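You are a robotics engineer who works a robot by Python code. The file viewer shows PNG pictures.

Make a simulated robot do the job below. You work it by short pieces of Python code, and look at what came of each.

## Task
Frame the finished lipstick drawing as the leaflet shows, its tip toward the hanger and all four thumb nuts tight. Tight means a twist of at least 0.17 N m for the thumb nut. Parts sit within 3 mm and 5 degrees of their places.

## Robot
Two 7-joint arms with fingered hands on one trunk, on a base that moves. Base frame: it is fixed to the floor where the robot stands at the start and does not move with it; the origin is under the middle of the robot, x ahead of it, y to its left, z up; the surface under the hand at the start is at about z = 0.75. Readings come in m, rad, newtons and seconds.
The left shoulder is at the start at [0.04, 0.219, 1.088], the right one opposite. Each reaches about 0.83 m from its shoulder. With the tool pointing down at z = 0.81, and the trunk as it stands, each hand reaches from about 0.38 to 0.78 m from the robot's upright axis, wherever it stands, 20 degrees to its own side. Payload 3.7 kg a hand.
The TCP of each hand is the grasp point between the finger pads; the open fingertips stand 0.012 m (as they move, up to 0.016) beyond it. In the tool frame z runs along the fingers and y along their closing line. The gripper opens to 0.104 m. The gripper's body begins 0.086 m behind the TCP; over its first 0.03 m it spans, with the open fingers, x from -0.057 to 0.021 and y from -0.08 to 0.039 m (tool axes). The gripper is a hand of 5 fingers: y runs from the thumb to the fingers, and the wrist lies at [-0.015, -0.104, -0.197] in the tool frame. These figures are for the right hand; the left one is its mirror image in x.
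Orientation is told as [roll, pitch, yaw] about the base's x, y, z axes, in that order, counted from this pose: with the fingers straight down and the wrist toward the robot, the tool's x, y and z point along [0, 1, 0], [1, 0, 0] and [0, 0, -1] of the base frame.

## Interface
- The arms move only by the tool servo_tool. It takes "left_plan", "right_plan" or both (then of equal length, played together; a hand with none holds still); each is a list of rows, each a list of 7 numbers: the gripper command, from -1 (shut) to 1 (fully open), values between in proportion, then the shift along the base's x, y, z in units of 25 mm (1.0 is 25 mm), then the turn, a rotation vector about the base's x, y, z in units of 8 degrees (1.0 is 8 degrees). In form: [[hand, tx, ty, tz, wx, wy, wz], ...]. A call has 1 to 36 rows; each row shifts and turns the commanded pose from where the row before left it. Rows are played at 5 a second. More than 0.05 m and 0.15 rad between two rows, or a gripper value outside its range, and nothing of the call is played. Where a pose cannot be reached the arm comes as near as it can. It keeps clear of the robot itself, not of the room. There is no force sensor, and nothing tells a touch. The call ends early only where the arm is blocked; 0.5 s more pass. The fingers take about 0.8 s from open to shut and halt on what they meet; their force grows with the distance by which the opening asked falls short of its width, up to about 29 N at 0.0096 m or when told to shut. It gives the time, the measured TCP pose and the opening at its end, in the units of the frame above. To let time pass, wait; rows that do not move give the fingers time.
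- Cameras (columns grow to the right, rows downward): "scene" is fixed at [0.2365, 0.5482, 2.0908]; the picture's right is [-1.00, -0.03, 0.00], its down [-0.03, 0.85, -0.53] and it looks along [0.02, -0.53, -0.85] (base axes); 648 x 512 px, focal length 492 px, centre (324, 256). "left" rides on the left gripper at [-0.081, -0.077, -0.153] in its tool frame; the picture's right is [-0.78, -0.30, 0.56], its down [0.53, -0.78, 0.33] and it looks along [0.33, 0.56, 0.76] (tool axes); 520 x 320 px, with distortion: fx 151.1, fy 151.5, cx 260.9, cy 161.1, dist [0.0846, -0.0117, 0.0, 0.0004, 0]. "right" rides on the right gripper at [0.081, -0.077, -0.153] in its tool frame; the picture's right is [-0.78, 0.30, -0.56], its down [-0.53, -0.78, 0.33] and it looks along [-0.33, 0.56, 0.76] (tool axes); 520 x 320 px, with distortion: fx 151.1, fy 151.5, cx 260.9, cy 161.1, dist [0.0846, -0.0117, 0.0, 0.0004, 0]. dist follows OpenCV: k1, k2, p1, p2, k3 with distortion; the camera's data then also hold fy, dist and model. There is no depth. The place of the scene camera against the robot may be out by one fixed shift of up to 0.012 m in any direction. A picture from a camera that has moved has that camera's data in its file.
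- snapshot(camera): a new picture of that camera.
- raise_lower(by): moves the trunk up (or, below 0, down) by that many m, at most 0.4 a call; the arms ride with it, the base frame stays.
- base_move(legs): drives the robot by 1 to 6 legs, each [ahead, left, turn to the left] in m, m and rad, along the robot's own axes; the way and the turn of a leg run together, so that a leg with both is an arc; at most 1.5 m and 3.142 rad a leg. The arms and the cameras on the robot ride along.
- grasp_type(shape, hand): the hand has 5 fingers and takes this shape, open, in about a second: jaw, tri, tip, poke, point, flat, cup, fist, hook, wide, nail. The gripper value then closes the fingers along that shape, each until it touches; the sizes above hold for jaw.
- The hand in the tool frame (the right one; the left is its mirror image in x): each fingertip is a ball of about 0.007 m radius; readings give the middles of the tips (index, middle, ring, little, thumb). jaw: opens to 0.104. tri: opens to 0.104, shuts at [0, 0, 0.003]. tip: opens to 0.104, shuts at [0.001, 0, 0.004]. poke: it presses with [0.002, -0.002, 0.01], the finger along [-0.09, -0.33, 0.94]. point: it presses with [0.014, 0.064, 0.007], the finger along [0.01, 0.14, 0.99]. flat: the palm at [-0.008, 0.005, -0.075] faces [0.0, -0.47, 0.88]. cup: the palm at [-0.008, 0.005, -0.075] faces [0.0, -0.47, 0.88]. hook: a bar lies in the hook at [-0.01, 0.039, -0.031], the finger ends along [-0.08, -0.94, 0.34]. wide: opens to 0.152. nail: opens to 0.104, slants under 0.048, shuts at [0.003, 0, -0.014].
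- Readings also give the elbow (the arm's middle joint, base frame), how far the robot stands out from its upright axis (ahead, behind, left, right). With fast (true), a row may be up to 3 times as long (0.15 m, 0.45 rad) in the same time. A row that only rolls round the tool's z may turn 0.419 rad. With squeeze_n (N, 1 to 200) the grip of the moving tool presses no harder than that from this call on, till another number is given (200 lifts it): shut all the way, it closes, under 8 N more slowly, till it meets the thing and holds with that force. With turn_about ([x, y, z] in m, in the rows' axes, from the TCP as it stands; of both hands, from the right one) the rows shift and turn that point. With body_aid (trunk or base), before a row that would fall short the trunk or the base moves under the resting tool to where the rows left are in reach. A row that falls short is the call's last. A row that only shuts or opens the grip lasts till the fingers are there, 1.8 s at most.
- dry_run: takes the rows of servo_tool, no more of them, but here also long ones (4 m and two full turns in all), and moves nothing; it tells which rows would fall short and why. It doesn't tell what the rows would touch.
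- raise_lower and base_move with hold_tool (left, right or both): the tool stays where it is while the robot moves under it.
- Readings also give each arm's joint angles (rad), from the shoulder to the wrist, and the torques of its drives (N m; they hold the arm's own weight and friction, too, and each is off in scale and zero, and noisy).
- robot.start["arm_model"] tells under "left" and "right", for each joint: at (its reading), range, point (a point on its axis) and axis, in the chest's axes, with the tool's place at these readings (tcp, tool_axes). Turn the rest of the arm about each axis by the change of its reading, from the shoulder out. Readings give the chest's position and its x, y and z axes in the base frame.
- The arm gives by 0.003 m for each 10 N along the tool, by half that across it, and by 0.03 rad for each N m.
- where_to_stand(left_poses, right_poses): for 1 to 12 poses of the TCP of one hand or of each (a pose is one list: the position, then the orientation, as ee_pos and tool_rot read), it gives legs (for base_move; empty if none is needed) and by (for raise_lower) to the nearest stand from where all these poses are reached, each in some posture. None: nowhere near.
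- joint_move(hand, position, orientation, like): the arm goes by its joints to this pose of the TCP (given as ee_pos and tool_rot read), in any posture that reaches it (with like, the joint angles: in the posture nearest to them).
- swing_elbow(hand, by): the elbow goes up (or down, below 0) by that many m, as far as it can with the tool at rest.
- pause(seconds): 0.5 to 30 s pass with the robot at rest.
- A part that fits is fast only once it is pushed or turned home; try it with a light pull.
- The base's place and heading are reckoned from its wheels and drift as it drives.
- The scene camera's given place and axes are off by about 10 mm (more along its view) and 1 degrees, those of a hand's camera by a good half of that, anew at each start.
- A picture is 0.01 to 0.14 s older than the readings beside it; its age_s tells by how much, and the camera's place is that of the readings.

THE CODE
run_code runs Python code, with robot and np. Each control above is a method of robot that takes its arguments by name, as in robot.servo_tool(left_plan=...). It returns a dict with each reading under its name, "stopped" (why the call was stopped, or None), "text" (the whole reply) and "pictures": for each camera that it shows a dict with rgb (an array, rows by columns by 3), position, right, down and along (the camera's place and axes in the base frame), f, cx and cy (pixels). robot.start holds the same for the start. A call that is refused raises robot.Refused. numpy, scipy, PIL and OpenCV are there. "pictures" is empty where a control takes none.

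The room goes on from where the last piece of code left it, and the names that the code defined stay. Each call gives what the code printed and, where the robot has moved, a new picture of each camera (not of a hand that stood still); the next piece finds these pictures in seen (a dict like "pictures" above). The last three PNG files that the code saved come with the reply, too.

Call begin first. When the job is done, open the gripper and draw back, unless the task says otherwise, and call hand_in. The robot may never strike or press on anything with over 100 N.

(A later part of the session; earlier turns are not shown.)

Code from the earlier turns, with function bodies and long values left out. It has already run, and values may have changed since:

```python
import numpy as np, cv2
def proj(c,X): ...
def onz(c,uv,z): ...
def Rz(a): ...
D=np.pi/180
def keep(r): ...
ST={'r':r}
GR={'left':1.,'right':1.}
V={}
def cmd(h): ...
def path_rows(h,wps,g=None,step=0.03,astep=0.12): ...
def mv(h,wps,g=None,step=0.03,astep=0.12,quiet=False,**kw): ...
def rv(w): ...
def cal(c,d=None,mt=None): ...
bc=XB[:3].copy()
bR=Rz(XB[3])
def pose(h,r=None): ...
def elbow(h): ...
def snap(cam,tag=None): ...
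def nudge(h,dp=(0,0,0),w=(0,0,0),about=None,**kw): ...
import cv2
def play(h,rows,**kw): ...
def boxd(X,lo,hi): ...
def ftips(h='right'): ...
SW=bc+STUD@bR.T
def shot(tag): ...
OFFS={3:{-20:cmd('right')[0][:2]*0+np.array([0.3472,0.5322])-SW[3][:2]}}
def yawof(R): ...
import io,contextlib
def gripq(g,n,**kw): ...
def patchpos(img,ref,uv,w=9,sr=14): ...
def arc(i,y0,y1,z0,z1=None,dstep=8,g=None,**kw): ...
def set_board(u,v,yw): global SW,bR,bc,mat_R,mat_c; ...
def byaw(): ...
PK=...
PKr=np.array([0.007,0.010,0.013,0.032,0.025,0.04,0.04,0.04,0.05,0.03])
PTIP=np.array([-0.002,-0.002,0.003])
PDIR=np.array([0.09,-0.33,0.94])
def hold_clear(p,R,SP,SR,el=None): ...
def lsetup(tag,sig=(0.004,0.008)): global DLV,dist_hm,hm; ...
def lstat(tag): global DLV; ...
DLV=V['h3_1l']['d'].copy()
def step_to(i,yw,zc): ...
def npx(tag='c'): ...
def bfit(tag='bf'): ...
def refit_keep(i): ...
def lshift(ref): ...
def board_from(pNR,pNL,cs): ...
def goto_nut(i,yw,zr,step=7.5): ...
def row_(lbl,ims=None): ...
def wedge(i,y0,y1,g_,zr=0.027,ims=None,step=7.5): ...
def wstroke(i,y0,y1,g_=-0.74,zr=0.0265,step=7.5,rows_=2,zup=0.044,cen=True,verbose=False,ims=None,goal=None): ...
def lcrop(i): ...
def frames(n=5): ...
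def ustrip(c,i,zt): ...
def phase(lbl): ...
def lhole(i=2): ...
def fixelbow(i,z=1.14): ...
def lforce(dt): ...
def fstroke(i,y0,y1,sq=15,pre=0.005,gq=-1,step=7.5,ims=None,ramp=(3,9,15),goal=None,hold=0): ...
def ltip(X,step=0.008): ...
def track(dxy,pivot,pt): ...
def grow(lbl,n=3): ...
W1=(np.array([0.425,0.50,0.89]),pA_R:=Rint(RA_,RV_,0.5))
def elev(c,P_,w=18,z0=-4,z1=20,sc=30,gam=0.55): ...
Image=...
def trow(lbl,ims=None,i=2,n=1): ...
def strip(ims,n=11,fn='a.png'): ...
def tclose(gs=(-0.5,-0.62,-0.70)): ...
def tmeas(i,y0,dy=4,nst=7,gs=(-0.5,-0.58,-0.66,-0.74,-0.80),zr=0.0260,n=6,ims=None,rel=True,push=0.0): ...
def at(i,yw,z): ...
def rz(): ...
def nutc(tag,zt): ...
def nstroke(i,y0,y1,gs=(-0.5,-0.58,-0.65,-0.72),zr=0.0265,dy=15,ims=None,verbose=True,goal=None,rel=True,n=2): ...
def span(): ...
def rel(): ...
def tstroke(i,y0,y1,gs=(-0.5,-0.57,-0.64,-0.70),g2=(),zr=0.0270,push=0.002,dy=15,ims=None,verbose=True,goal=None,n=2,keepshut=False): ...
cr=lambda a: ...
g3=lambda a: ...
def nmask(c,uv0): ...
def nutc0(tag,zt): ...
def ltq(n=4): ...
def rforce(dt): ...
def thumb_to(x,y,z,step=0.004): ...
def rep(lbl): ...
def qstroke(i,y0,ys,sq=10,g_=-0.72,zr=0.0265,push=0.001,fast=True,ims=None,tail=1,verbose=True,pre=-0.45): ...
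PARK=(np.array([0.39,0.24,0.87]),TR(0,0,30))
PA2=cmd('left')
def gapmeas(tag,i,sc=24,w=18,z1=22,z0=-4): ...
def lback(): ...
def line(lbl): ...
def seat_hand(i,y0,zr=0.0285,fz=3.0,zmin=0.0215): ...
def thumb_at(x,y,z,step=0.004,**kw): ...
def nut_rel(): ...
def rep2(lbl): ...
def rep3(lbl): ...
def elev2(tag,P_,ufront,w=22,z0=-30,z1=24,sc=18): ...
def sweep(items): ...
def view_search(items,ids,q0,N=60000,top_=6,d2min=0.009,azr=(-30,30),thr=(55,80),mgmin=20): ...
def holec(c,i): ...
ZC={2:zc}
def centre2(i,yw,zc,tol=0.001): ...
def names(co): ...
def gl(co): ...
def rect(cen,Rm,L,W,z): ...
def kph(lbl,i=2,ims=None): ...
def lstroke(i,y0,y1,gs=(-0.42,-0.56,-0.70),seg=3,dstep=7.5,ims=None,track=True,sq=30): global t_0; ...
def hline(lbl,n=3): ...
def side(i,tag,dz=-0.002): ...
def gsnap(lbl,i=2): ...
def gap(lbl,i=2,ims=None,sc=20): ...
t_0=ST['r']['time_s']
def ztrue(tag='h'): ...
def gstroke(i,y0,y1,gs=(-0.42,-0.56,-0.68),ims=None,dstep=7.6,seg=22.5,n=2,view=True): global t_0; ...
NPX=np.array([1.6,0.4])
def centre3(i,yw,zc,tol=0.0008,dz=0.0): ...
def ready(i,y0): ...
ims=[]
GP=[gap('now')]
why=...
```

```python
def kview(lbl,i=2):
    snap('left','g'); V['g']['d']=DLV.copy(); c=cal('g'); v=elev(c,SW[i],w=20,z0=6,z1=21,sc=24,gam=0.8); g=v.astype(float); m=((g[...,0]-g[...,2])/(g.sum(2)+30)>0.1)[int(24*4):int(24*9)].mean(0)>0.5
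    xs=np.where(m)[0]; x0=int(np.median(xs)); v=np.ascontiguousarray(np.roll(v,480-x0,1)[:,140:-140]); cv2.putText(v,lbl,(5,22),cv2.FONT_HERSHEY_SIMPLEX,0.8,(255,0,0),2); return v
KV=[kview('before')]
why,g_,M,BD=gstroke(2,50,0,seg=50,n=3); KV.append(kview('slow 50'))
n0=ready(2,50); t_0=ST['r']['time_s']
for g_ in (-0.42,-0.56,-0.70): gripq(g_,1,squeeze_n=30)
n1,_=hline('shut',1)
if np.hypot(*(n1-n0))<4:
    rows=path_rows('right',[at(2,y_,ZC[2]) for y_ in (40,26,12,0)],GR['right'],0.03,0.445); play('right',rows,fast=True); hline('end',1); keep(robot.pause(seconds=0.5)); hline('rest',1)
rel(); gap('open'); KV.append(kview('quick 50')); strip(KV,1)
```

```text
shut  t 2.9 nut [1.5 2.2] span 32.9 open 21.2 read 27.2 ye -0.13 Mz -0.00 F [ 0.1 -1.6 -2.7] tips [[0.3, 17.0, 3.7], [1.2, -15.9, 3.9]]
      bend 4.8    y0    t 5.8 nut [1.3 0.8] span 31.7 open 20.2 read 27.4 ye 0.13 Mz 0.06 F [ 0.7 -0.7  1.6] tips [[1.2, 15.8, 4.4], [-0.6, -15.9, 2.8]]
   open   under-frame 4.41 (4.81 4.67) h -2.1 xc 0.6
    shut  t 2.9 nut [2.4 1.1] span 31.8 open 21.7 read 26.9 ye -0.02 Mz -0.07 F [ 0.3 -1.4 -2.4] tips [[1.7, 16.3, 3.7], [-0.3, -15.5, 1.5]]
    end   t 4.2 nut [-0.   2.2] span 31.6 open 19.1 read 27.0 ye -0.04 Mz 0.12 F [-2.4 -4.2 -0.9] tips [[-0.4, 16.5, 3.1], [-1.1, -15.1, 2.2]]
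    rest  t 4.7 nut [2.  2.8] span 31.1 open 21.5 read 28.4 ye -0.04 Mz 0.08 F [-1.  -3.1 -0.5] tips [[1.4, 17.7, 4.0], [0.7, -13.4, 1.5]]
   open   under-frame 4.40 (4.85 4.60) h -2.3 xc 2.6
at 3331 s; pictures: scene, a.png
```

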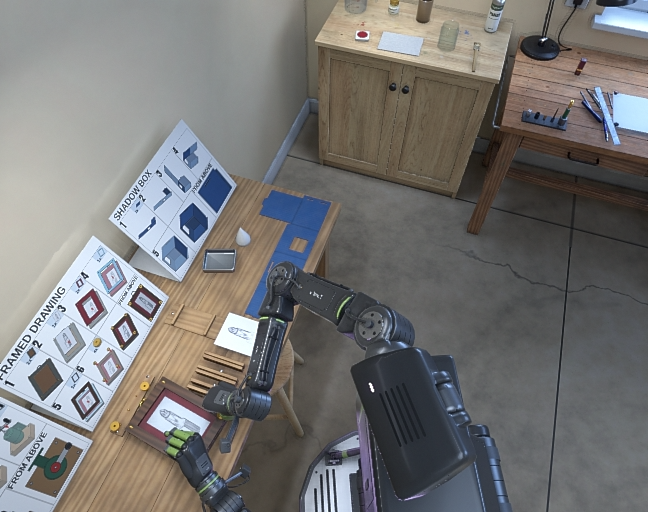

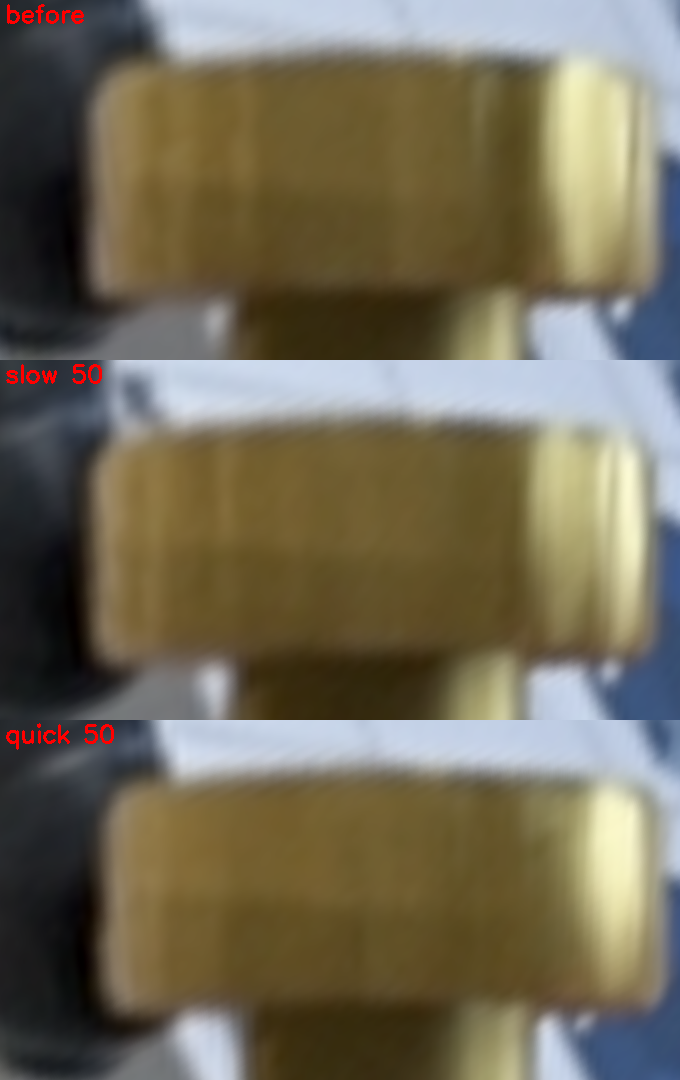

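```python
def kphase(lbl,i=2,KV=None):
    snap('left','g'); V['g']['d']=DLV.copy(); c=cal('g'); sc=20; v=elev(c,SW[i],w=22,z0=-2,z1=22,sc=sc,gam=1.0).astype(float); v[:,:45]=v[:,45:46]
    m=((v[...,0]-v[...,2])/(v.sum(2)+30)>0.12)&(v[...,0]>v[...,1]); wid=m.sum(1)/sc; rows=np.where(wid>16)[0]; r0,r1=rows[0],rows[-1]; col=m[r0+2*sc:r1-2*sc].mean(0)>0.5; xs=np.where(col)[0]; xl,xr=xs[0],xs[-1]; xc=(xl+xr)/2; Rr=(xr-xl)/2
    a=np.linspace(-70,70,420); d0=np.hypot(*(SW[i]-c['position'])[:2]); q=0.0112/d0; xq=xc+Rr*np.sqrt(1-q*q)*np.sin(a*D)/(1-q*np.cos(a*D)); band=v[r0+int(1.5*sc):r1-sc]
    u=np.stack([cv2.remap(band[...,k].astype(np.float32),*np.meshgrid(xq.astype(np.float32),np.linspace(0,len(band)-1,30).astype(np.float32)),cv2.INTER_LINEAR) for k in range(3)],2); L=np.log(u[...,:2].mean(2)+5); L=L-cv2.GaussianBlur(L,(0,0),sigmaX=22,sigmaY=0.1); pr=L.mean(0)*100; out=[]
    for lo,hi in ((-65,-25),(-25,15),(20,60)): mm_=(a>=lo)&(a<hi); z=(pr[mm_]*np.exp(-2j*np.pi*a[mm_]/20)).mean(); out.append('%5.1f(%.1f)'%(-np.angle(z)/2/np.pi*20,abs(z)))
    print('   %-7s phase'%lbl,' '.join(out),'R %.2f'%(Rr/sc))
    if KV is not None: KV.append(cv2.resize(np.hstack([np.clip(u*1.5,0,255),np.repeat(np.clip(128+L*1200,0,255)[...,None],3,2)]).astype(np.uint8),None,fx=1.6,fy=1.8))
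def hard(i,y0,ys,gs=(-0.42,-0.56,-0.72),fast=True,tail=2):
    global t_0
    n0=ready(i,y0); t_0=ST['r']['time_s']
    for g_ in gs: gripq(g_,1,squeeze_n=30)
    n1,_=hline('shut',1); M=[]
    if np.hypot(*(n1-n0))<4 and rz()<0.031:
        rows=path_rows('right',[at(i,y_,ZC[i]) for y_ in ys],GR['right'],0.03,0.445); play('right',rows,**({'fast':True} if fast else {})); n1,mz=hline('end',1); M.append(mz)
        for k in range(tail):
            if np.hypot(*(n1-n0))>4.5 or rz()>0.031: break
            keep(robot.pause(seconds=0.5)); n1,mz=hline('rest',1); M.append(mz)
    ok=np.hypot(*(n1-n0))<4.5 and rz()<0.031; rel(); return ok,M
with contextlib.redirect_stdout(io.StringIO()): refit_keep(2)
KV=[]; gap('now'); kphase('now',2,KV)
for k in range(3):
    ok,M=hard(2,45,[37,29,21,13,5,0],fast=False); gap('open'); kphase('after',2,KV)
    if not ok: break
strip(KV,1); print(byaw()/D)
```

```text
now    under-frame 4.58 (5.03 4.77) h -2.3 xc -0.7
   now     phase   2.2(1.4)  -9.1(1.2)  -1.5(0.2) R 10.90
    shut  t 2.9 nut [3.  1.2] span 31.9 open 19.7 read 29.0 ye -0.29 Mz 0.07 F [-0.3 -1.7 -1.2] tips [[-0.3, 15.8, 3.2], [-0.4, -16.1, 2.2]]
    end   t 4.6 nut [20.4 -3.6] span 7.2 open 15.6 read 28.7 ye -0.21 Mz -0.10 F [1.3 0.5 2.7] tips [[3.0, 2.8, -0.2], [1.5, -4.4, 0.0]]
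   open   under-frame 5.47 (5.71 6.03) h -2.4 xc -8.6
   after   phase  -0.6(1.3)   9.1(0.9)   3.2(4.6) R 13.55
-4.49907206616169
at 3342 s; pictures: scene, right, a.png
```

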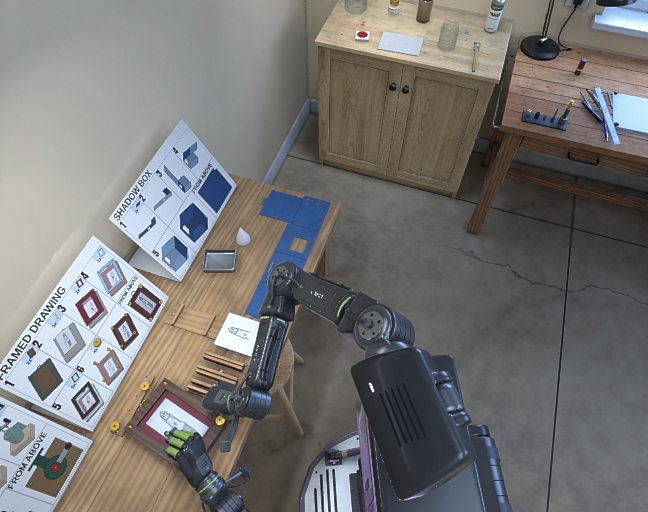

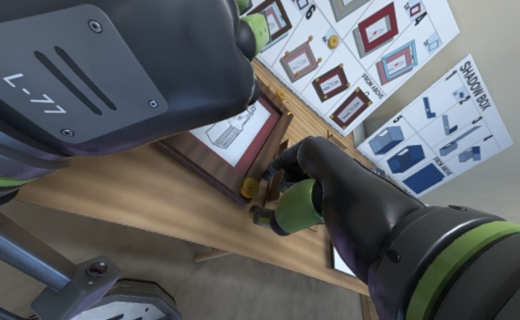

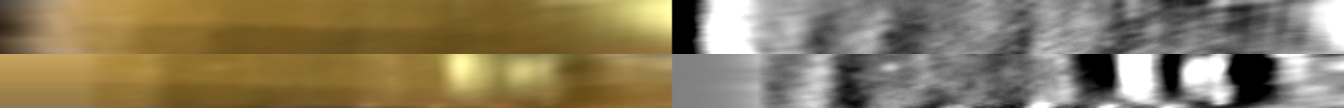

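```python
mv('right',[at(2,0,0.05)],step=0.006,quiet=True); arc(2,0,30,0.05)
track(np.array([-0.004,0.017]),np.array([0.515,0.355,bc[2]]),SW[2].copy())
m_=np.mean(list(OFFS[2].values()),0)
for kk in OFFS[2]: OFFS[2][kk]=OFFS[2][kk]-m_+np.array([0.001,-0.004])
ims=[]; gap('now',2,ims); KV=[]; kphase('now',2,KV); strip(ims)
```

```text
board [487.3 454. ] yaw -8.48 n [28] med 0.08
   studs moved [[-5.9, 7.0], [-0.3, 6.0], [-1.7, -1.9], [-7.3, -1.0]]
   board [487.3 454. ] yaw -8.48 n [28] med 0.08
   studs moved [[0.0, -0.0], [0.0, -0.0], [0.0, -0.0], [0.0, -0.0]]
   now    under-frame 4.81 (5.11 5.34) h -2.3 xc -1.1
   now     phase  -6.0(1.9)   8.7(1.1)   6.6(5.5) R 11.12
at 3345 s; pictures: scene, right, a.png
```

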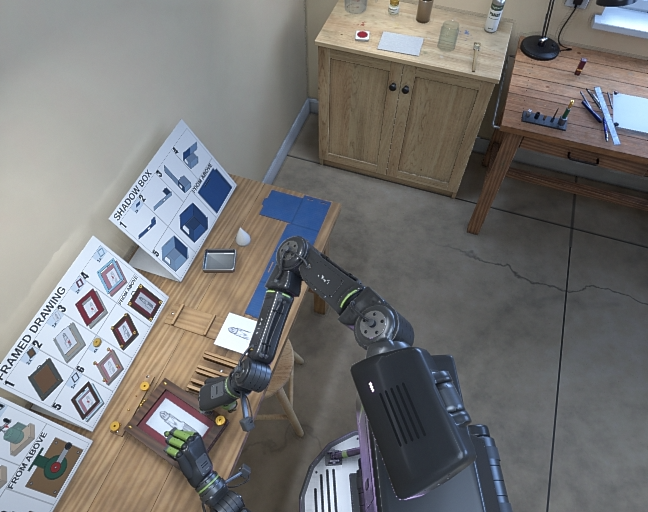

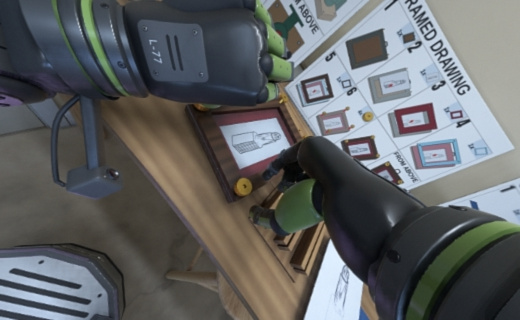

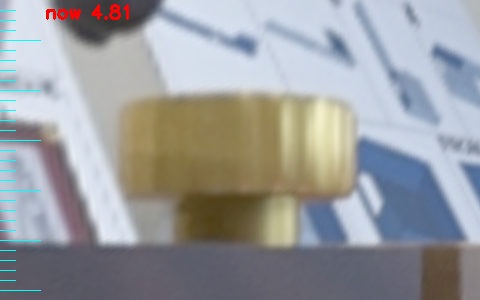

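```python
mv('right',[at(2,30,0.10),PARK],step=0.02,astep=0.12,quiet=True,g=-0.3)
p,R=cmd('left'); mv('left',[(p+[0,0,0.035],R),(W1[0]+[0.04,0,0],W1[1]),PA2],step=0.02,astep=0.1,quiet=True); print(np.round(elbow('left'),3),np.round(PA2[1]@PDIR,2),np.round(PA2[1][:,1],2))
def lto(x,y,z,step=0.008,tag=None):
    """left fingertip ball to board coordinates (by the offset measured last)"""
    return mv('left',[(bc+bR@[x,y,z]+LO[0],cmd('left')[1])],step=step,quiet=True)
LO=[None]
def lcal():
    tipw=lstat('lc'); LO[0]=cmd('left')[0]-tipw; return tipw
lcal(); lto(-0.066,0.0,0.05); lto(-0.066,0.0,0.028,0.006); lcal(); lto(-0.066,0.0,0.0165,0.003); lcal()
print(hold_clear(*cmd('left'),np.array([[9.,9,9]]),np.array([0.01])))
```

```text
[0.113 0.745 1.117] [ 0.21 -0.04 -0.98] [ 0.57 -0.66  0.49]
lc cmd z 828.8 err [-0.1  0.8 -2.8] tip on board [-32.4  51.2  55.4] tip in tool [-2.1 -0.7  3.4] tq [14.6 -1.5  6.  -0.4  0.   1.   0.2]
lc cmd z 801.4 err [ 0.5 -1.1 -3.1] tip on board [-65.4   1.2  28.6] tip in tool [-2.1 -0.7  3.4] tq [13.4 -1.5  7.   1.9 -0.1  1.3  0.2]
lc cmd z 789.3 err [ 0.  -1.1 -3.5] tip on board [-66.2   0.   16.1] tip in tool [-2.1 -0.7  3.4] tq [13.2 -1.8  7.2  1.9 -0.1  1.2  0.1]
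(np.float64(14.482424373678567), np.float64(0.01528091088079929))
at 3355 s; pictures: scene, right, left, a.png
```

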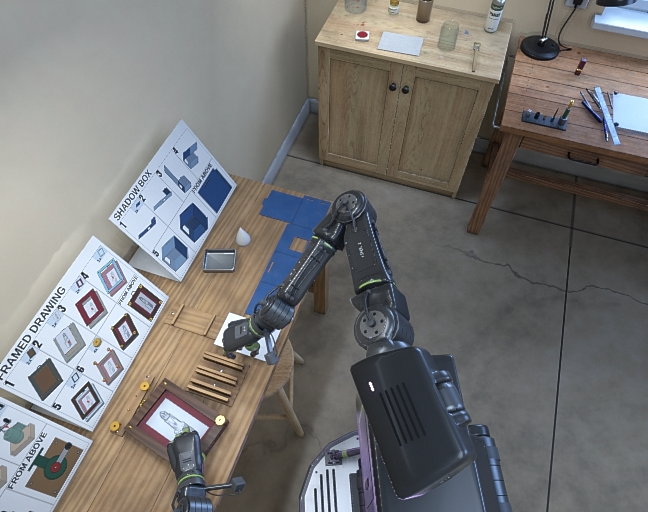

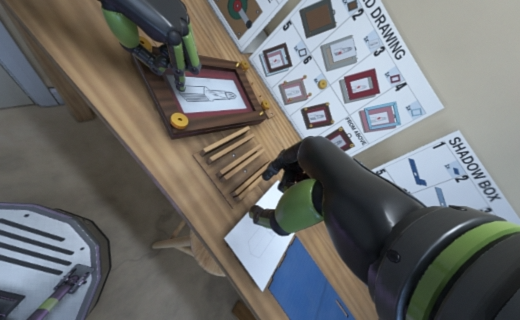

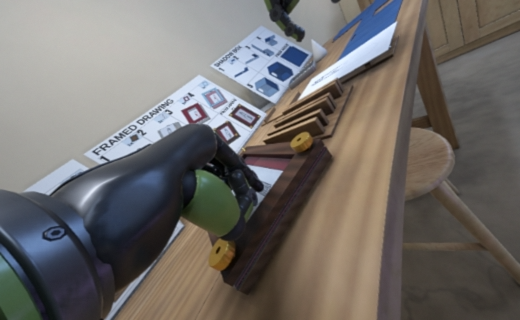

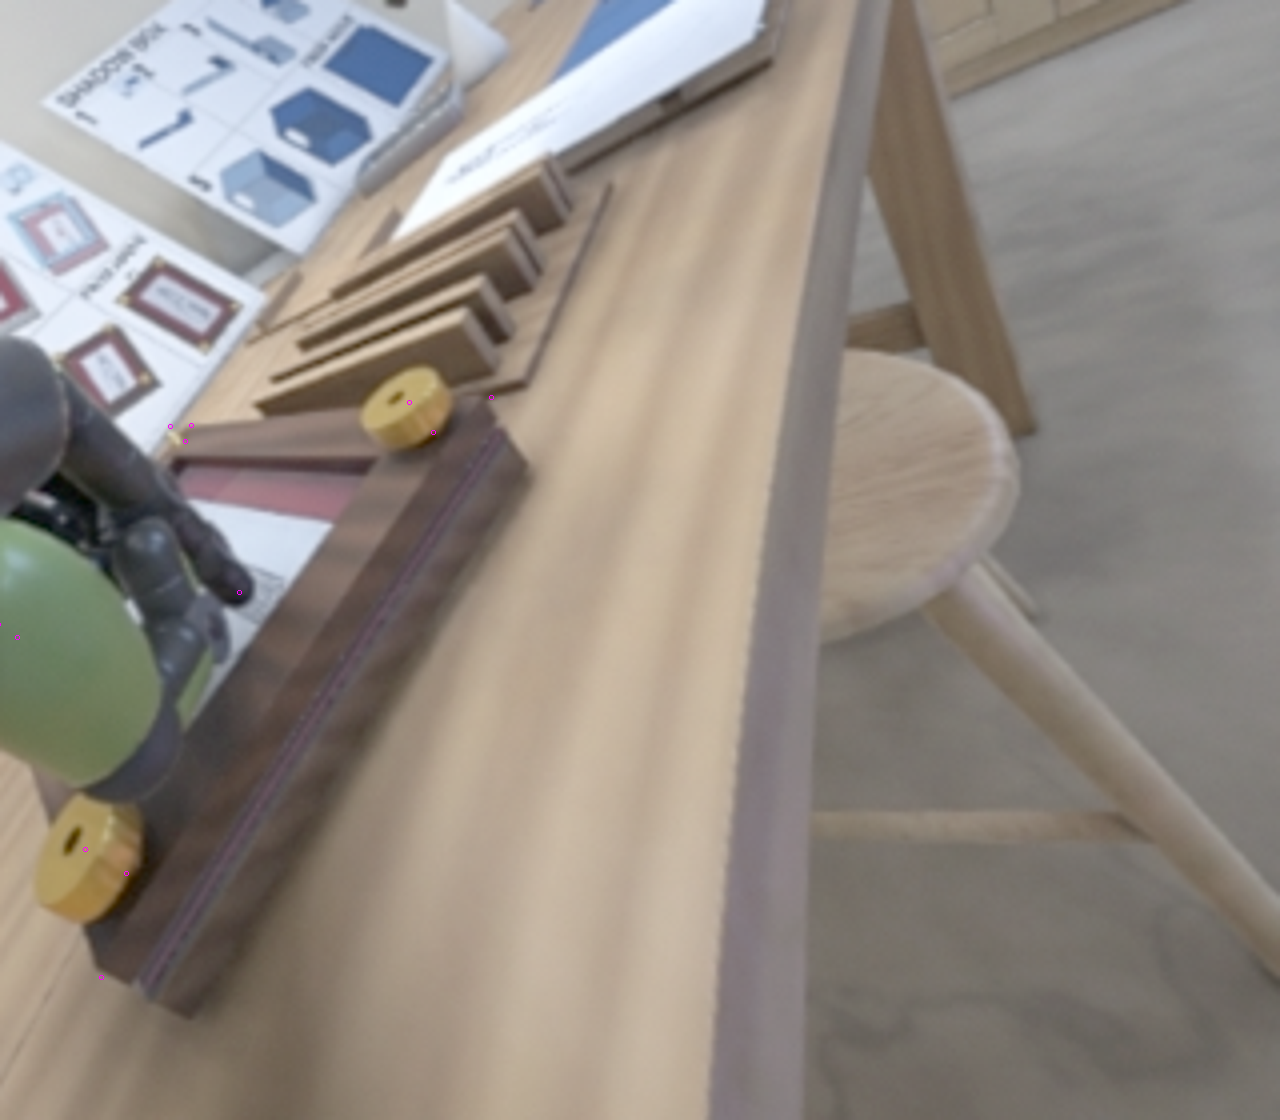

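```python
nudge('left',(0,0,-0.002),step=0.002); T0=ltq(2)
for k in range(4):
    nudge('left',(-0.009,0,0),step=0.004); print(np.round(lforce(ltq(1)-T0),1))
nudge('left',(0.004,0,0),step=0.004); nudge('left',(0,0,0.03),step=0.008)
set_board(bc[0]-0.026,bc[1],byaw()+2*D); bfit(); bfit()
```

```text
[ 0.7 -0.7 -0.4]
[ 0.3 -3.9 -7.6]
[-0.6 -2.6 -7. ]
[-1.3 -2.7 -9.6]
   board [459.9 457.8] yaw -8.48 n [18] med 0.06
   studs moved [[0.5, 0.2], [-4.1, 0.8], [-3.3, 7.4], [1.4, 6.8]]
   board [460.  457.8] yaw -8.52 n [19] med 0.04
   studs moved [[0.1, -0.1], [0.1, -0.0], [0.1, 0.1], [0.2, 0.1]]
at 3362 s; pictures: scene, left
```

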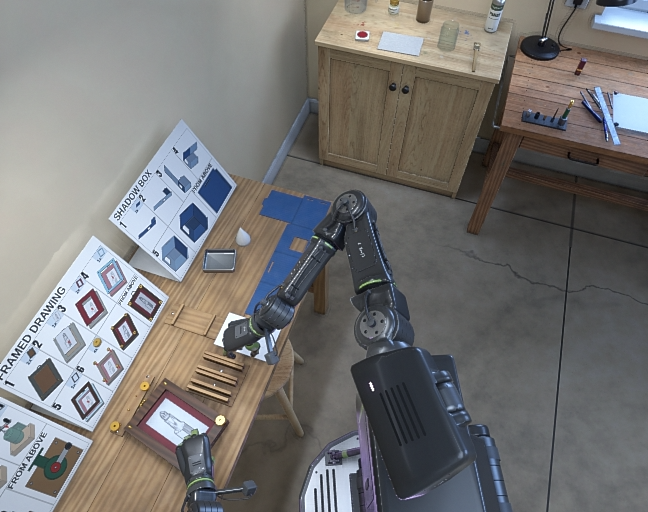

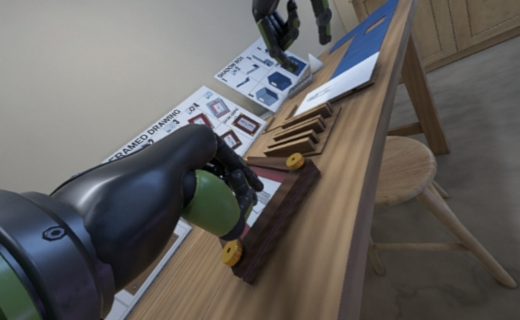

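```python
lcal(); far=(np.array([[9.,9,9]]),np.array([0.01]))
pt=bc+bR@[-0.036,0.096,0.010]+LO[0]; print(pt,hold_clear(pt,cmd('left')[1],*far)); X=pt+PK@cmd('left')[1].T; print(np.round((boxd(X,(0.405,0.675,0.7),(0.535,0.83,0.885))-PKr)*1000))
assert (boxd(X,(0.405,0.675,0.7),(0.535,0.83,0.885))-PKr).min()>0.01
lto(-0.05,0.03,0.06); lto(-0.036,0.096,0.05); lto(-0.036,0.096,0.025,0.006); lcal(); lto(-0.036,0.096,0.010,0.004); T0=ltq(3)
for k in range(12):
    nudge('left',(0.0012,-0.005,0),step=0.005); ff=lforce(ltq(1)-T0); print(k,np.round(ff,1),np.round((pose('left')[0]-cmd('left')[0])*1000,1))
    if ff[1]<-9: break
keep(robot.pause(seconds=1.5)); print(np.round(lforce(ltq(3)-T0),1))
set_board(0.462,0.442,2*D); bfit(); bfit(); lcal()
```

```text
lc cmd z 817.3 err [ 1.  -1.  -3.8] tip on board [-69.1  -5.8  46.8] tip in tool [-2.3  0.3  3.2] tq [13.5 -0.   7.7  3.7 -0.1  1.1  0.2]
[0.4379 0.5593 0.7805] (np.float64(14.422843563917974), np.float64(-0.00022167468453402478))
[110. 106. 103.  41.  49.  35.  -0.  13.  37. 114.]
Traceback (most recent call last):
  File "code424", line 3, in <module>
    assert (boxd(X,(0.405,0.675,0.7),(0.535,0.83,0.885))-PKr).min()>0.01
           ^^^^^^^^^^^^^^^^^^^^^^^^^^^^^^^^^^^^^^^^^^^^^^^^^^^^^^^^^^^^^
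AssertionError
at 3362 s; pictures: a.png
```

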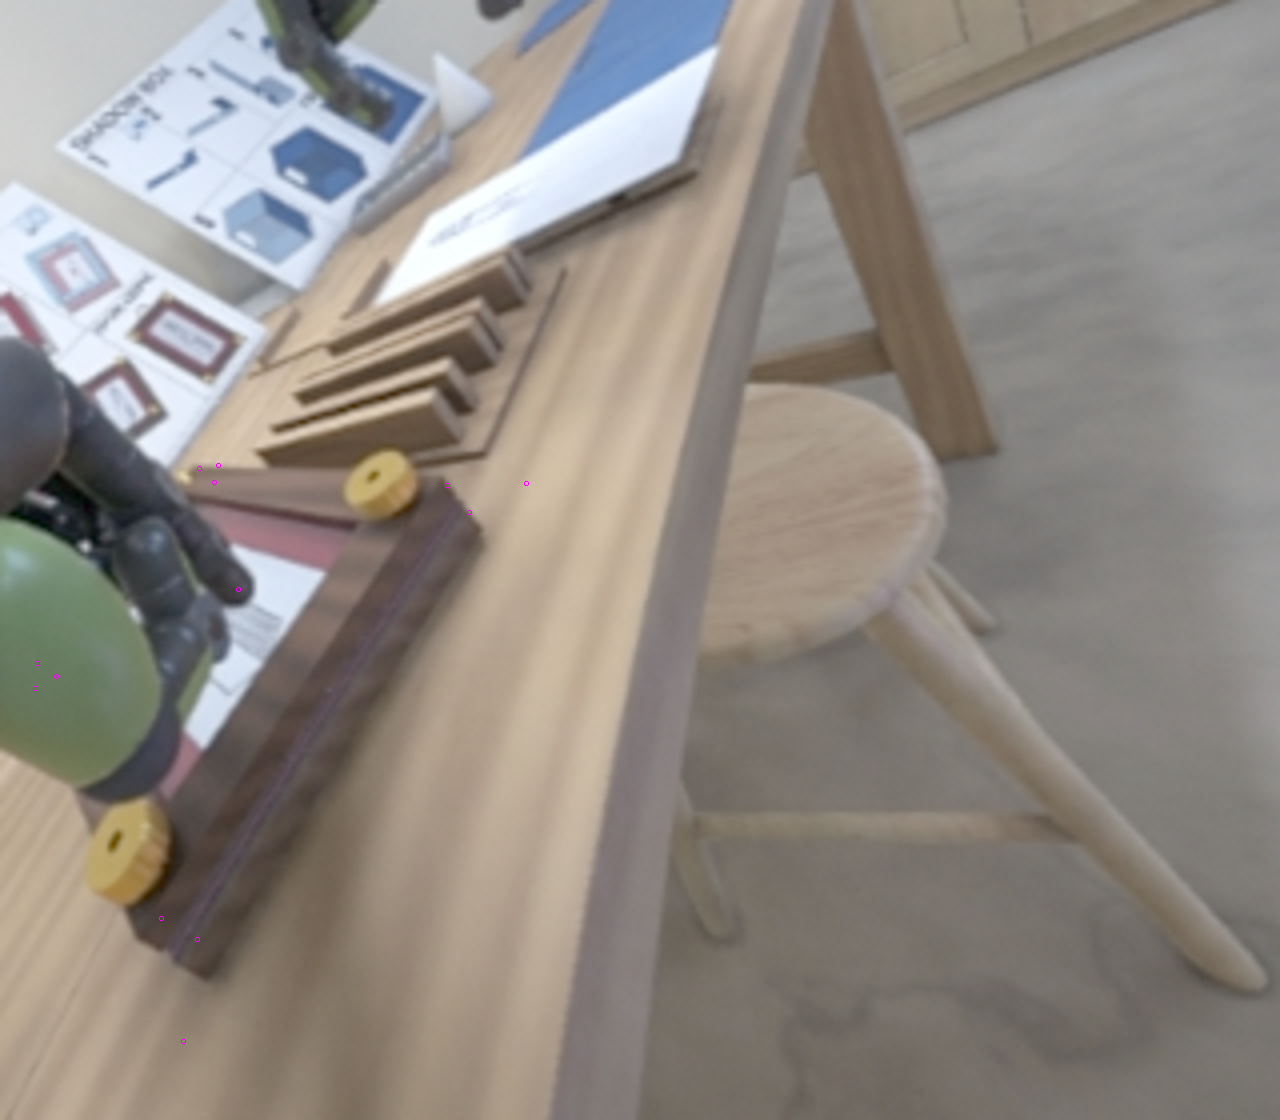

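```python
set_board(0.4873,0.454,-8.48*D); bfit(); bfit()
with contextlib.redirect_stdout(io.StringIO()): lsetup('l0',sig=(0.01,0.015)); lsetup('l0',sig=(0.006,0.01))
lcal(); print(np.round(DLV,4))
RA2=cmd('left')[1]; RH=rv(np.array([0,24*D,0]))@RA2; print(np.round(RH@PDIR,2))
pt=bc+bR@[-0.064,-0.008,0.014]+LO[0]; print(hold_clear(pt,RH,np.array([[9.,9,9]]),np.array([0.01])))
mv('left',[(pt+[0,0,0.035],RH)],step=0.01,astep=0.08,quiet=True); lcal(); lto(-0.064,-0.008,0.024,0.005); lcal(); T0=ltq(3)
for z in (0.018,0.015,0.013,0.011):
    lto(-0.064,-0.008,z,0.003); ff=lforce(ltq(2)-T0); print(z,np.round(ff,1),np.round((pose('left')[0]-cmd('left')[0])*1000,1))
    if ff[2]<-2: break
lstat('d')
```

```text
board [487.2 454. ] yaw -8.47 n [31] med 0.09
   studs moved [[-0.1, -0.0], [-0.1, -0.0], [-0.1, -0.1], [-0.1, -0.0]]
   board [487.2 454. ] yaw -8.47 n [31] med 0.09
   studs moved [[0.0, -0.0], [-0.0, -0.0], [-0.0, 0.0], [0.0, 0.0]]
lc cmd z 817.3 err [ 1.  -1.  -3.8] tip on board [-96.9  -5.6  47.2] tip in tool [-2.3  0.3  3.2] tq [13.5 -0.   7.7  3.7 -0.1  1.1  0.2]
[ 0.0003  0.0023  0.0007 -0.0003 -0.0022 -0.0022]
[-0.2  -0.04 -0.98]
(np.float64(14.43276680327187), np.float64(0.024318660350632647))
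lc cmd z 819.1 err [-1.6 -0.9 -1.7] tip on board [-68.6  -9.1  45.9] tip in tool [-2.3  0.3  3.2] tq [14.7  1.6  4.8 -2.3  0.1  0.5  0.1]
lc cmd z 797.2 err [-0.6 -0.6 -3.1] tip on board [-66.2  -6.9  25.9] tip in tool [-2.3  0.3  3.2] tq [14.4 -0.6  4.2 -2.8  0.1  0.6  0.2]
0.018 [ 1.5 -1.1 -1.3] [ 0.7 -1.6 -2.8]
0.015 [ 1.5 -1.2 -1.7] [-0.4 -1.3 -1.5]
0.013 [ 1.3 -1.8 -1.5] [ 0.3 -0.8 -1.4]
0.011 [ 2.2 -2.6 -2.4] [ 0.2 -0.8 -1.6]
d cmd z 782.3 err [ 0.2 -0.8 -1.6] tip on board [-62.3  -8.7  11.3] tip in tool [-2.3  0.3  3.2] tq [14.8 -1.4  5.  -1.6  0.1  0.3  0.2]
at 3371 s; pictures: scene, left, a.png
```

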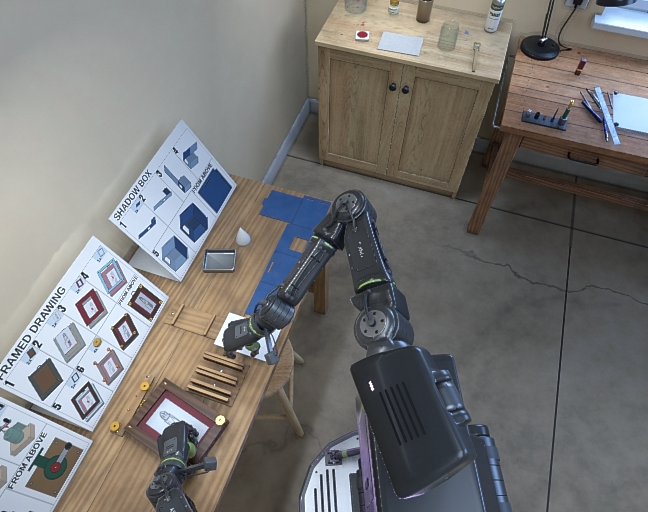

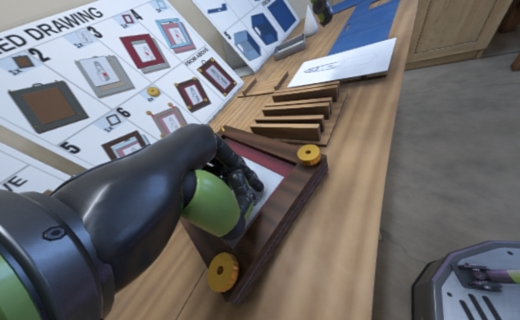

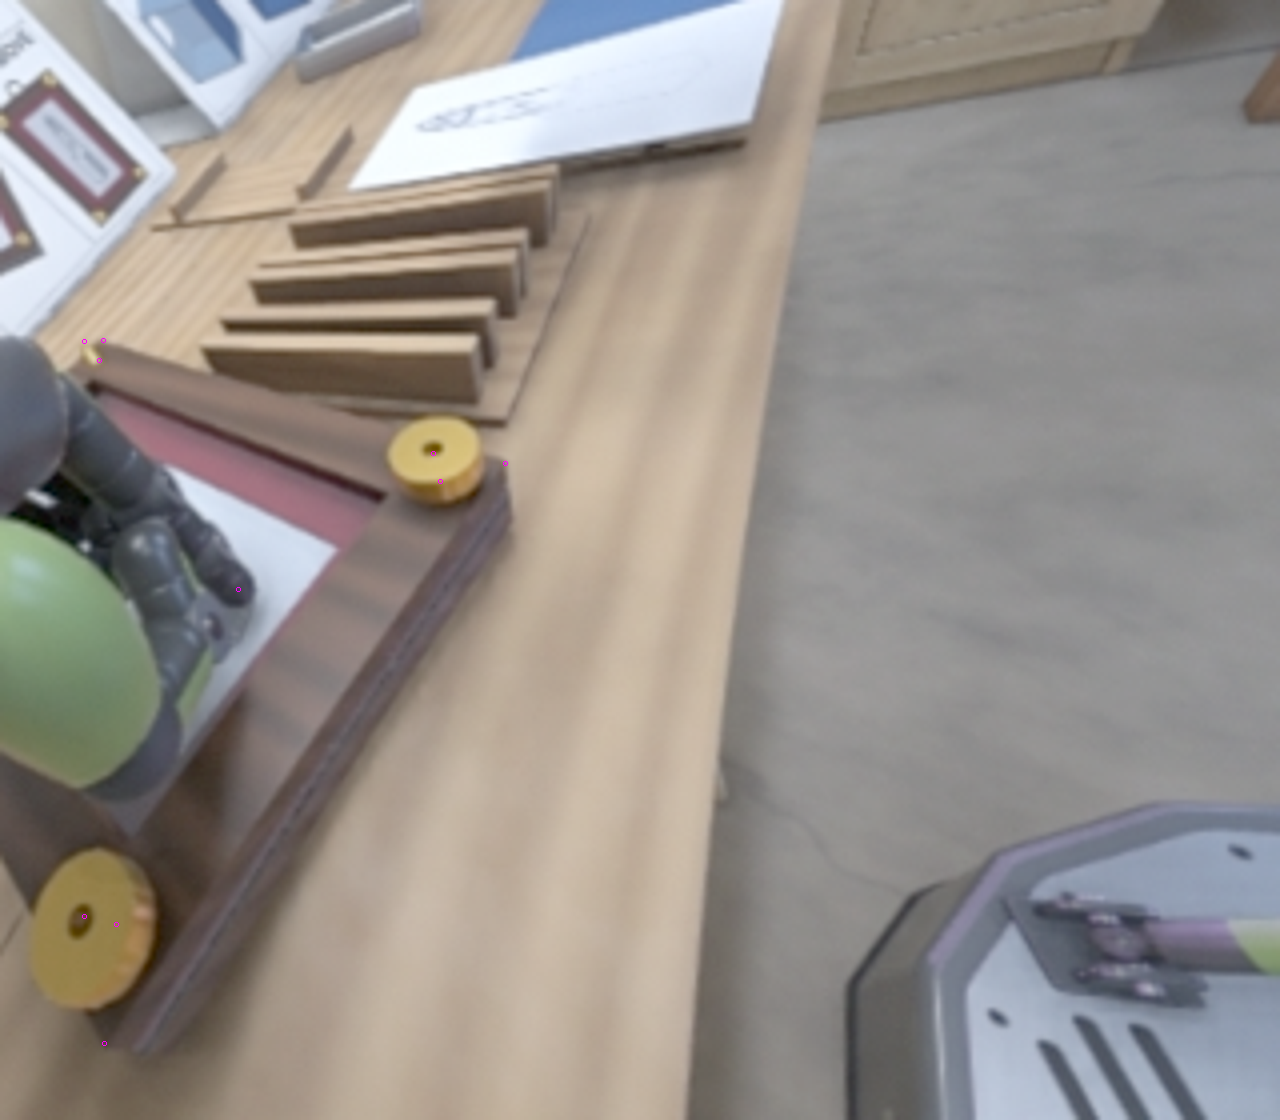

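```python
T0=ltq(2); snap('left','r0'); V['r0']['d']=DLV.copy(); uv=proj(cal('r0'),SW[2]+[0,0,0.026])[0]; moved_=0
for k in range(5):
    prev=np.asarray(cal('r0')['rgb']).copy(); nudge('left',(-0.008,0,0),step=0.004); snap('left','r0'); V['r0']['d']=DLV.copy()
    o=patchpos(np.asarray(cal('r0')['rgb']),prev,uv,w=12,sr=20); uv=uv+o[0]; ff=lforce(ltq(1)-T0)
    print(k,'F',np.round(ff,1),'err',np.round((pose('left')[0]-cmd('left')[0])*1000,1),'nut px shift',np.round(o[0],1),round(o[1],2))
    if ff[2]<-6 or abs(ff[0])>14: break
nudge('left',(0.005,0,0),step=0.004); nudge('left',(0,0,0.035),step=0.008)
snap('scene','s'); Image.fromarray(np.asarray(cal('s')['rgb'])[340:512,70:290]).resize((220*6,172*6),Image.LANCZOS).save('/tmp/a.png')
```

```text
0 F [ 0.1 -1.2 -0.8] err [ 1.1 -1.2 -2.1] nut px shift [-6.9 -0.9] 0.98
1 F [ 0.5 -0.3 -1.5] err [ 0.5 -1.8 -3. ] nut px shift [-6.5 -1.4] 0.96
2 F [-5.9 -2.7 -2.3] err [ 3.1  1.8 -0.8] nut px shift [-2.3 -1.9] 0.96
3 F [-7.9 -2.7 -2.5] err [ 3.   1.  -0.2] nut px shift [ 2.2 -2.8] 0.89
4 F [-7.5 -3.8 -3.1] err [4.5 1.2 0.2] nut px shift [ 0.2 -2.3] 0.93
at 3378 s; pictures: scene, left, a.png
```

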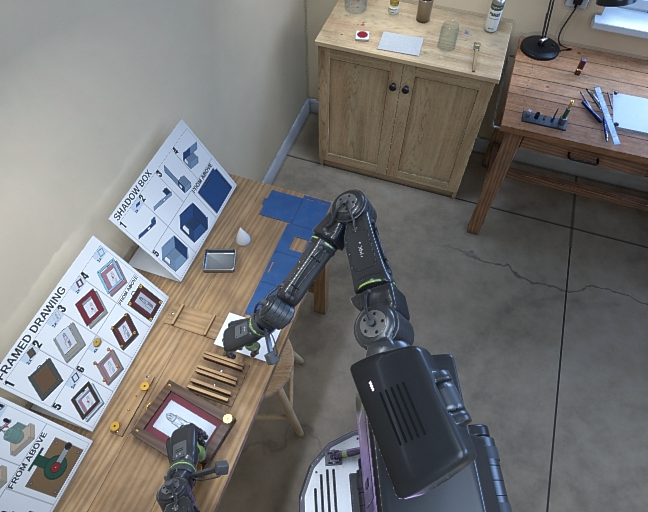

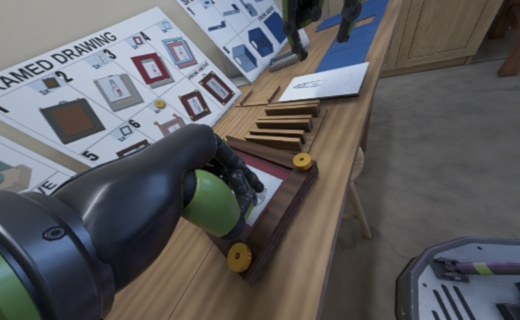

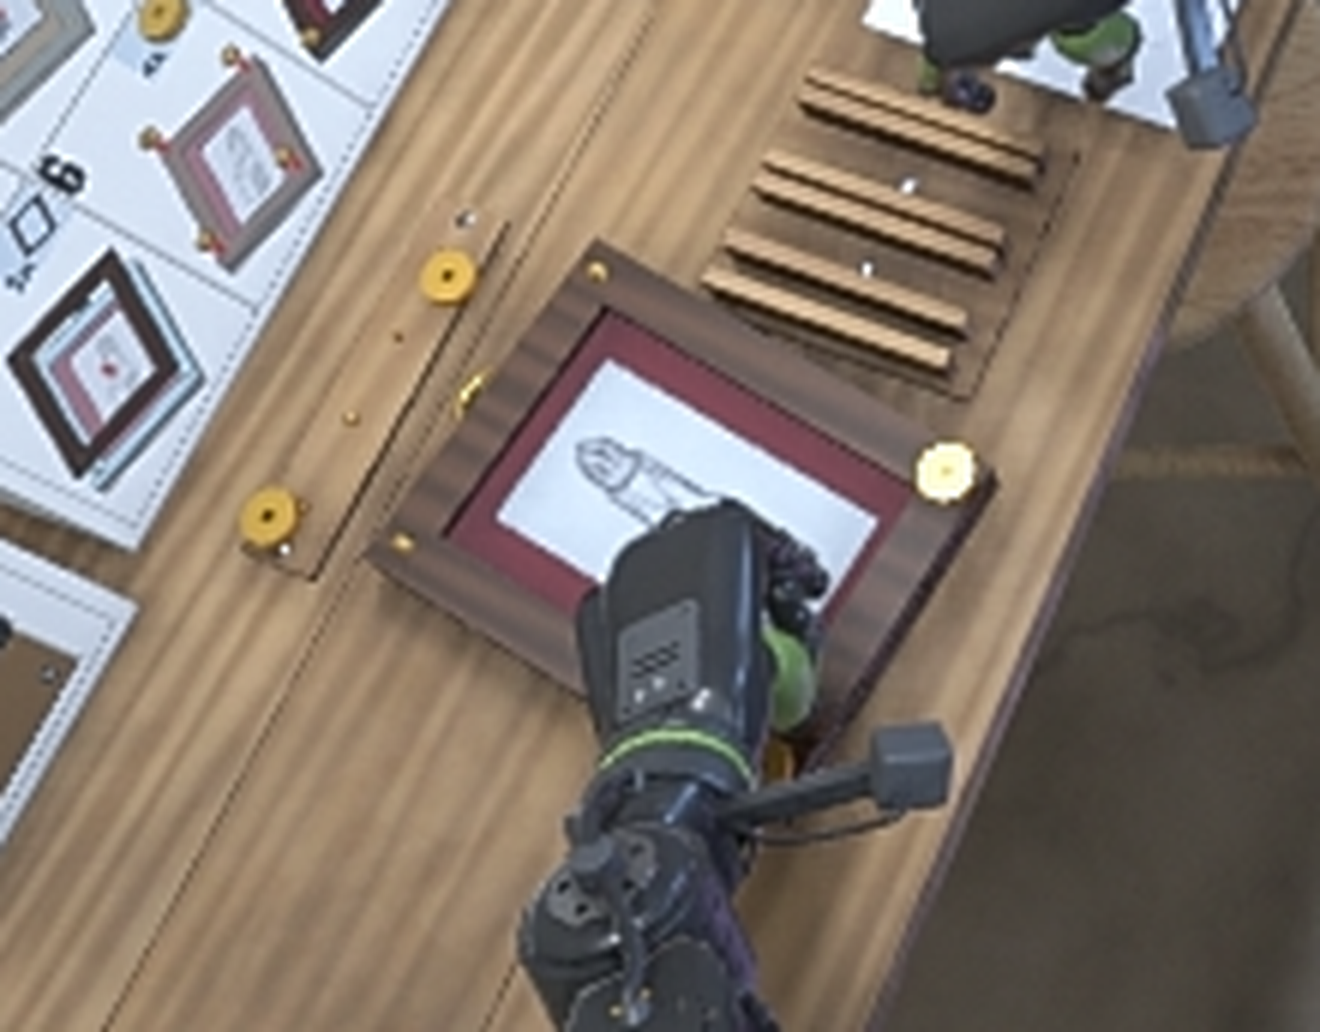

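```python
def fit3(nr,fr,fl):
    cs=cal('s'); X=np.array([np.ravel(onz(cs,[np.array([70+u[0]/6,340+u[1]/6])-0.5],bc[2]+z))[:3] for u,z in ((nr,0.028),(fr,0.020),(fl,0.020))]); d=X[1]-X[0]; cen_=(X[0]+X[2])/2; set_board(cen_[0],cen_[1],np.arctan2(d[1],d[0])); bfit(); bfit()
fit3((946,472),(597,270),(403,543)); lcal()
lto(-0.064,0.0,0.025,0.008); lcal(); lto(-0.064,0.0,0.011,0.004); nudge('left',(-0.029,0,0),step=0.004); nudge('left',(0.006,0,0),step=0.004); nudge('left',(0,0,0.04),step=0.008)
set_board(bc[0]-0.008,bc[1],byaw()); bfit(); bfit(); lcal()
for yw in (-49,-40,-30):
    Rk=Rz((yw+49)*D)@RA2; pt=bc+bR@[-0.036,0.096,0.008]-Rk@PTIP; X=pt+PK@Rk.T; print(yw,np.round(pt,3),np.round((boxd(X,(0.405,0.675,0.7),(0.535,0.83,0.885))-PKr).min()*1000),np.round((boxd(X-SW[3],(-0.012,-0.012,0),(0.012,0.012,0.03))-PKr).min()*1000),np.round((X[1:,2]-PKr[1:]-0.752).min()*1000))
```

```text
board [469.  448.7] yaw -5.25 n [28] med 0.05
   studs moved [[-0.1, -0.2], [-0.3, -0.2], [-0.3, 0.1], [-0.1, 0.0]]
   board [469.  448.7] yaw -5.24 n [28] med 0.05
   studs moved [[-0.0, 0.0], [0.0, 0.0], [0.0, -0.0], [-0.0, -0.0]]
lc cmd z 817.3 err [ 0.2 -1.2 -4.1] tip on board [-81.4   0.7  45.4] tip in tool [-2.1 -1.5  1.9] tq [14.2 -0.5  6.  -0.6  0.   0.4  0.2]
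lc cmd z 796.9 err [ 0.2 -0.4 -3. ] tip on board [-62.8  -0.7  25.5] tip in tool [-2.1 -1.5  1.9] tq [14.  -0.6  6.  -0.4  0.   0.2  0.1]
   board [466.6 448. ] yaw -4.65 n [28] med 0.1
   studs moved [[5.0, 0.4], [6.4, 0.2], [6.2, -1.7], [4.8, -1.6]]
   board [466.6 448. ] yaw -4.65 n [28] med 0.1
   studs moved [[0.0, -0.0], [-0.0, -0.0], [-0.0, 0.0], [0.0, 0.0]]
lc cmd z 822.4 err [ 1.5 -2.3 -3.3] tip on board [-84.3  -2.2  50.6] tip in tool [-2.4 -0.5  3.3] tq [14.6 -0.1  6.8 -0.1 -0.   0.4  0.1]
-49 [0.44  0.548 0.778] 10.0 35.0 39.0
-40 [0.44  0.548 0.778] 22.0 28.0 39.0
-30 [0.44  0.548 0.778] 38.0 21.0 39.0
at 3385 s; pictures: scene, left, a.png
```

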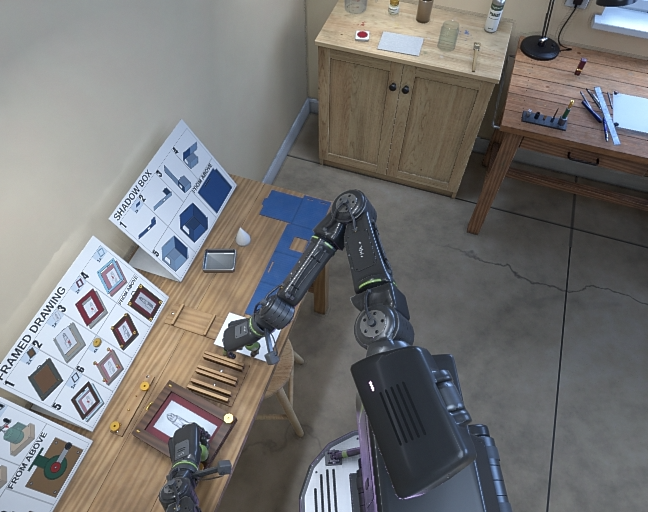

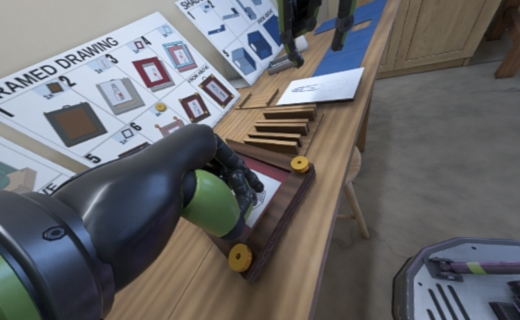

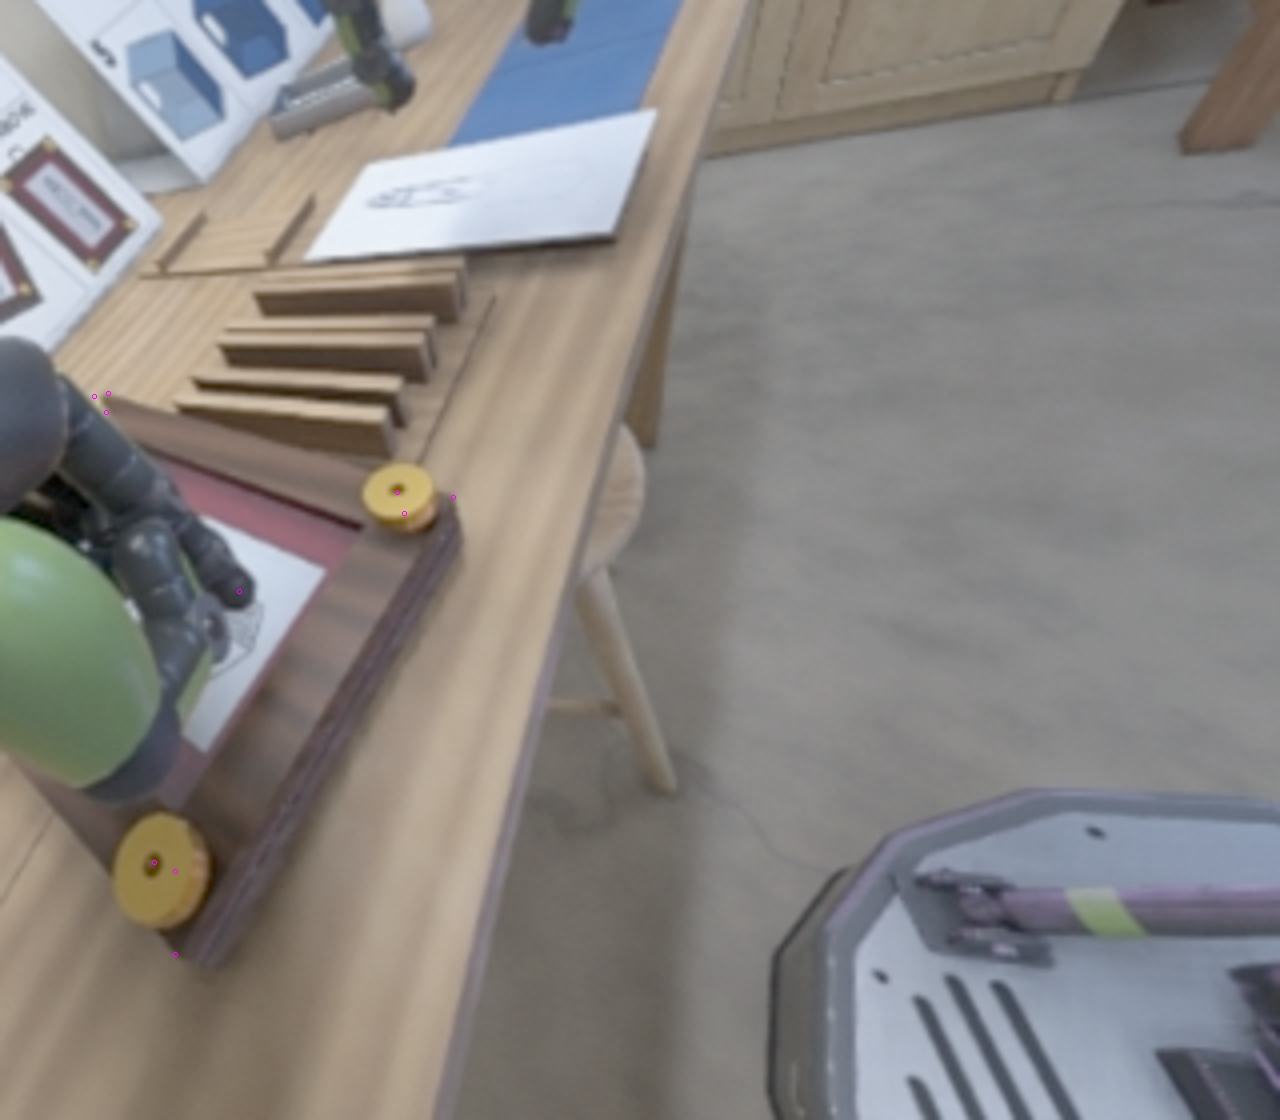

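```python
RS=Rz(9*D)@RA2
mv('left',[(cmd('left')[0]+[0,0,0.012],cmd('left')[1]),(bc+bR@[-0.036,0.096,0.055]+LO[0],RS)],step=0.012,astep=0.08,quiet=True); lcal(); lto(-0.036,0.096,0.026,0.006); lcal(); lto(-0.036,0.096,0.007,0.004); T0=ltq(3); LT0=[T0]
for k in range(12):
    nudge('left',(0.0008,-0.005,0),step=0.005); ff=lforce(ltq(1)-T0); print(k,np.round(ff,1),np.round((pose('left')[0]-cmd('left')[0])*1000,1))
    if ff[1]<-13: break
keep(robot.pause(seconds=1.5)); print(np.round(lforce(ltq(3)-T0),1))
snap('scene','s'); Image.fromarray(np.asarray(cal('s')['rgb'])[340:512,70:290]).resize((220*6,172*6),Image.LANCZOS).save('/tmp/b.png')
```

```text
lc cmd z 826.8 err [ 1.8 -1.3 -3.2] tip on board [-29.7  95.2  51.5] tip in tool [-2.4 -0.5  3.3] tq [14.2 -0.9  7.2  2.3 -0.   0.3  0.2]
lc cmd z 801.3 err [-1.  -0.7 -2.5] tip on board [-37.4  96.1  27.4] tip in tool [-2.4 -0.5  3.3] tq [13.3 -1.1  7.6  2.6 -0.1  0.6  0.1]
0 [ 0.5 -0.1  0.1] [ 0.4 -0.6 -3.7]
1 [ 1.4 -1.1 -0.7] [ 0.6  0.1 -2.4]
2 [ 2.  -6.8 -1.6] [-1.1  2.5 -2.4]
3 [  2.5 -13.8  -5.5] [-0.6  5.8  0.5]
[  2.7 -13.3  -6.2]
at 3397 s; pictures: scene, left, a.png, b.png
```

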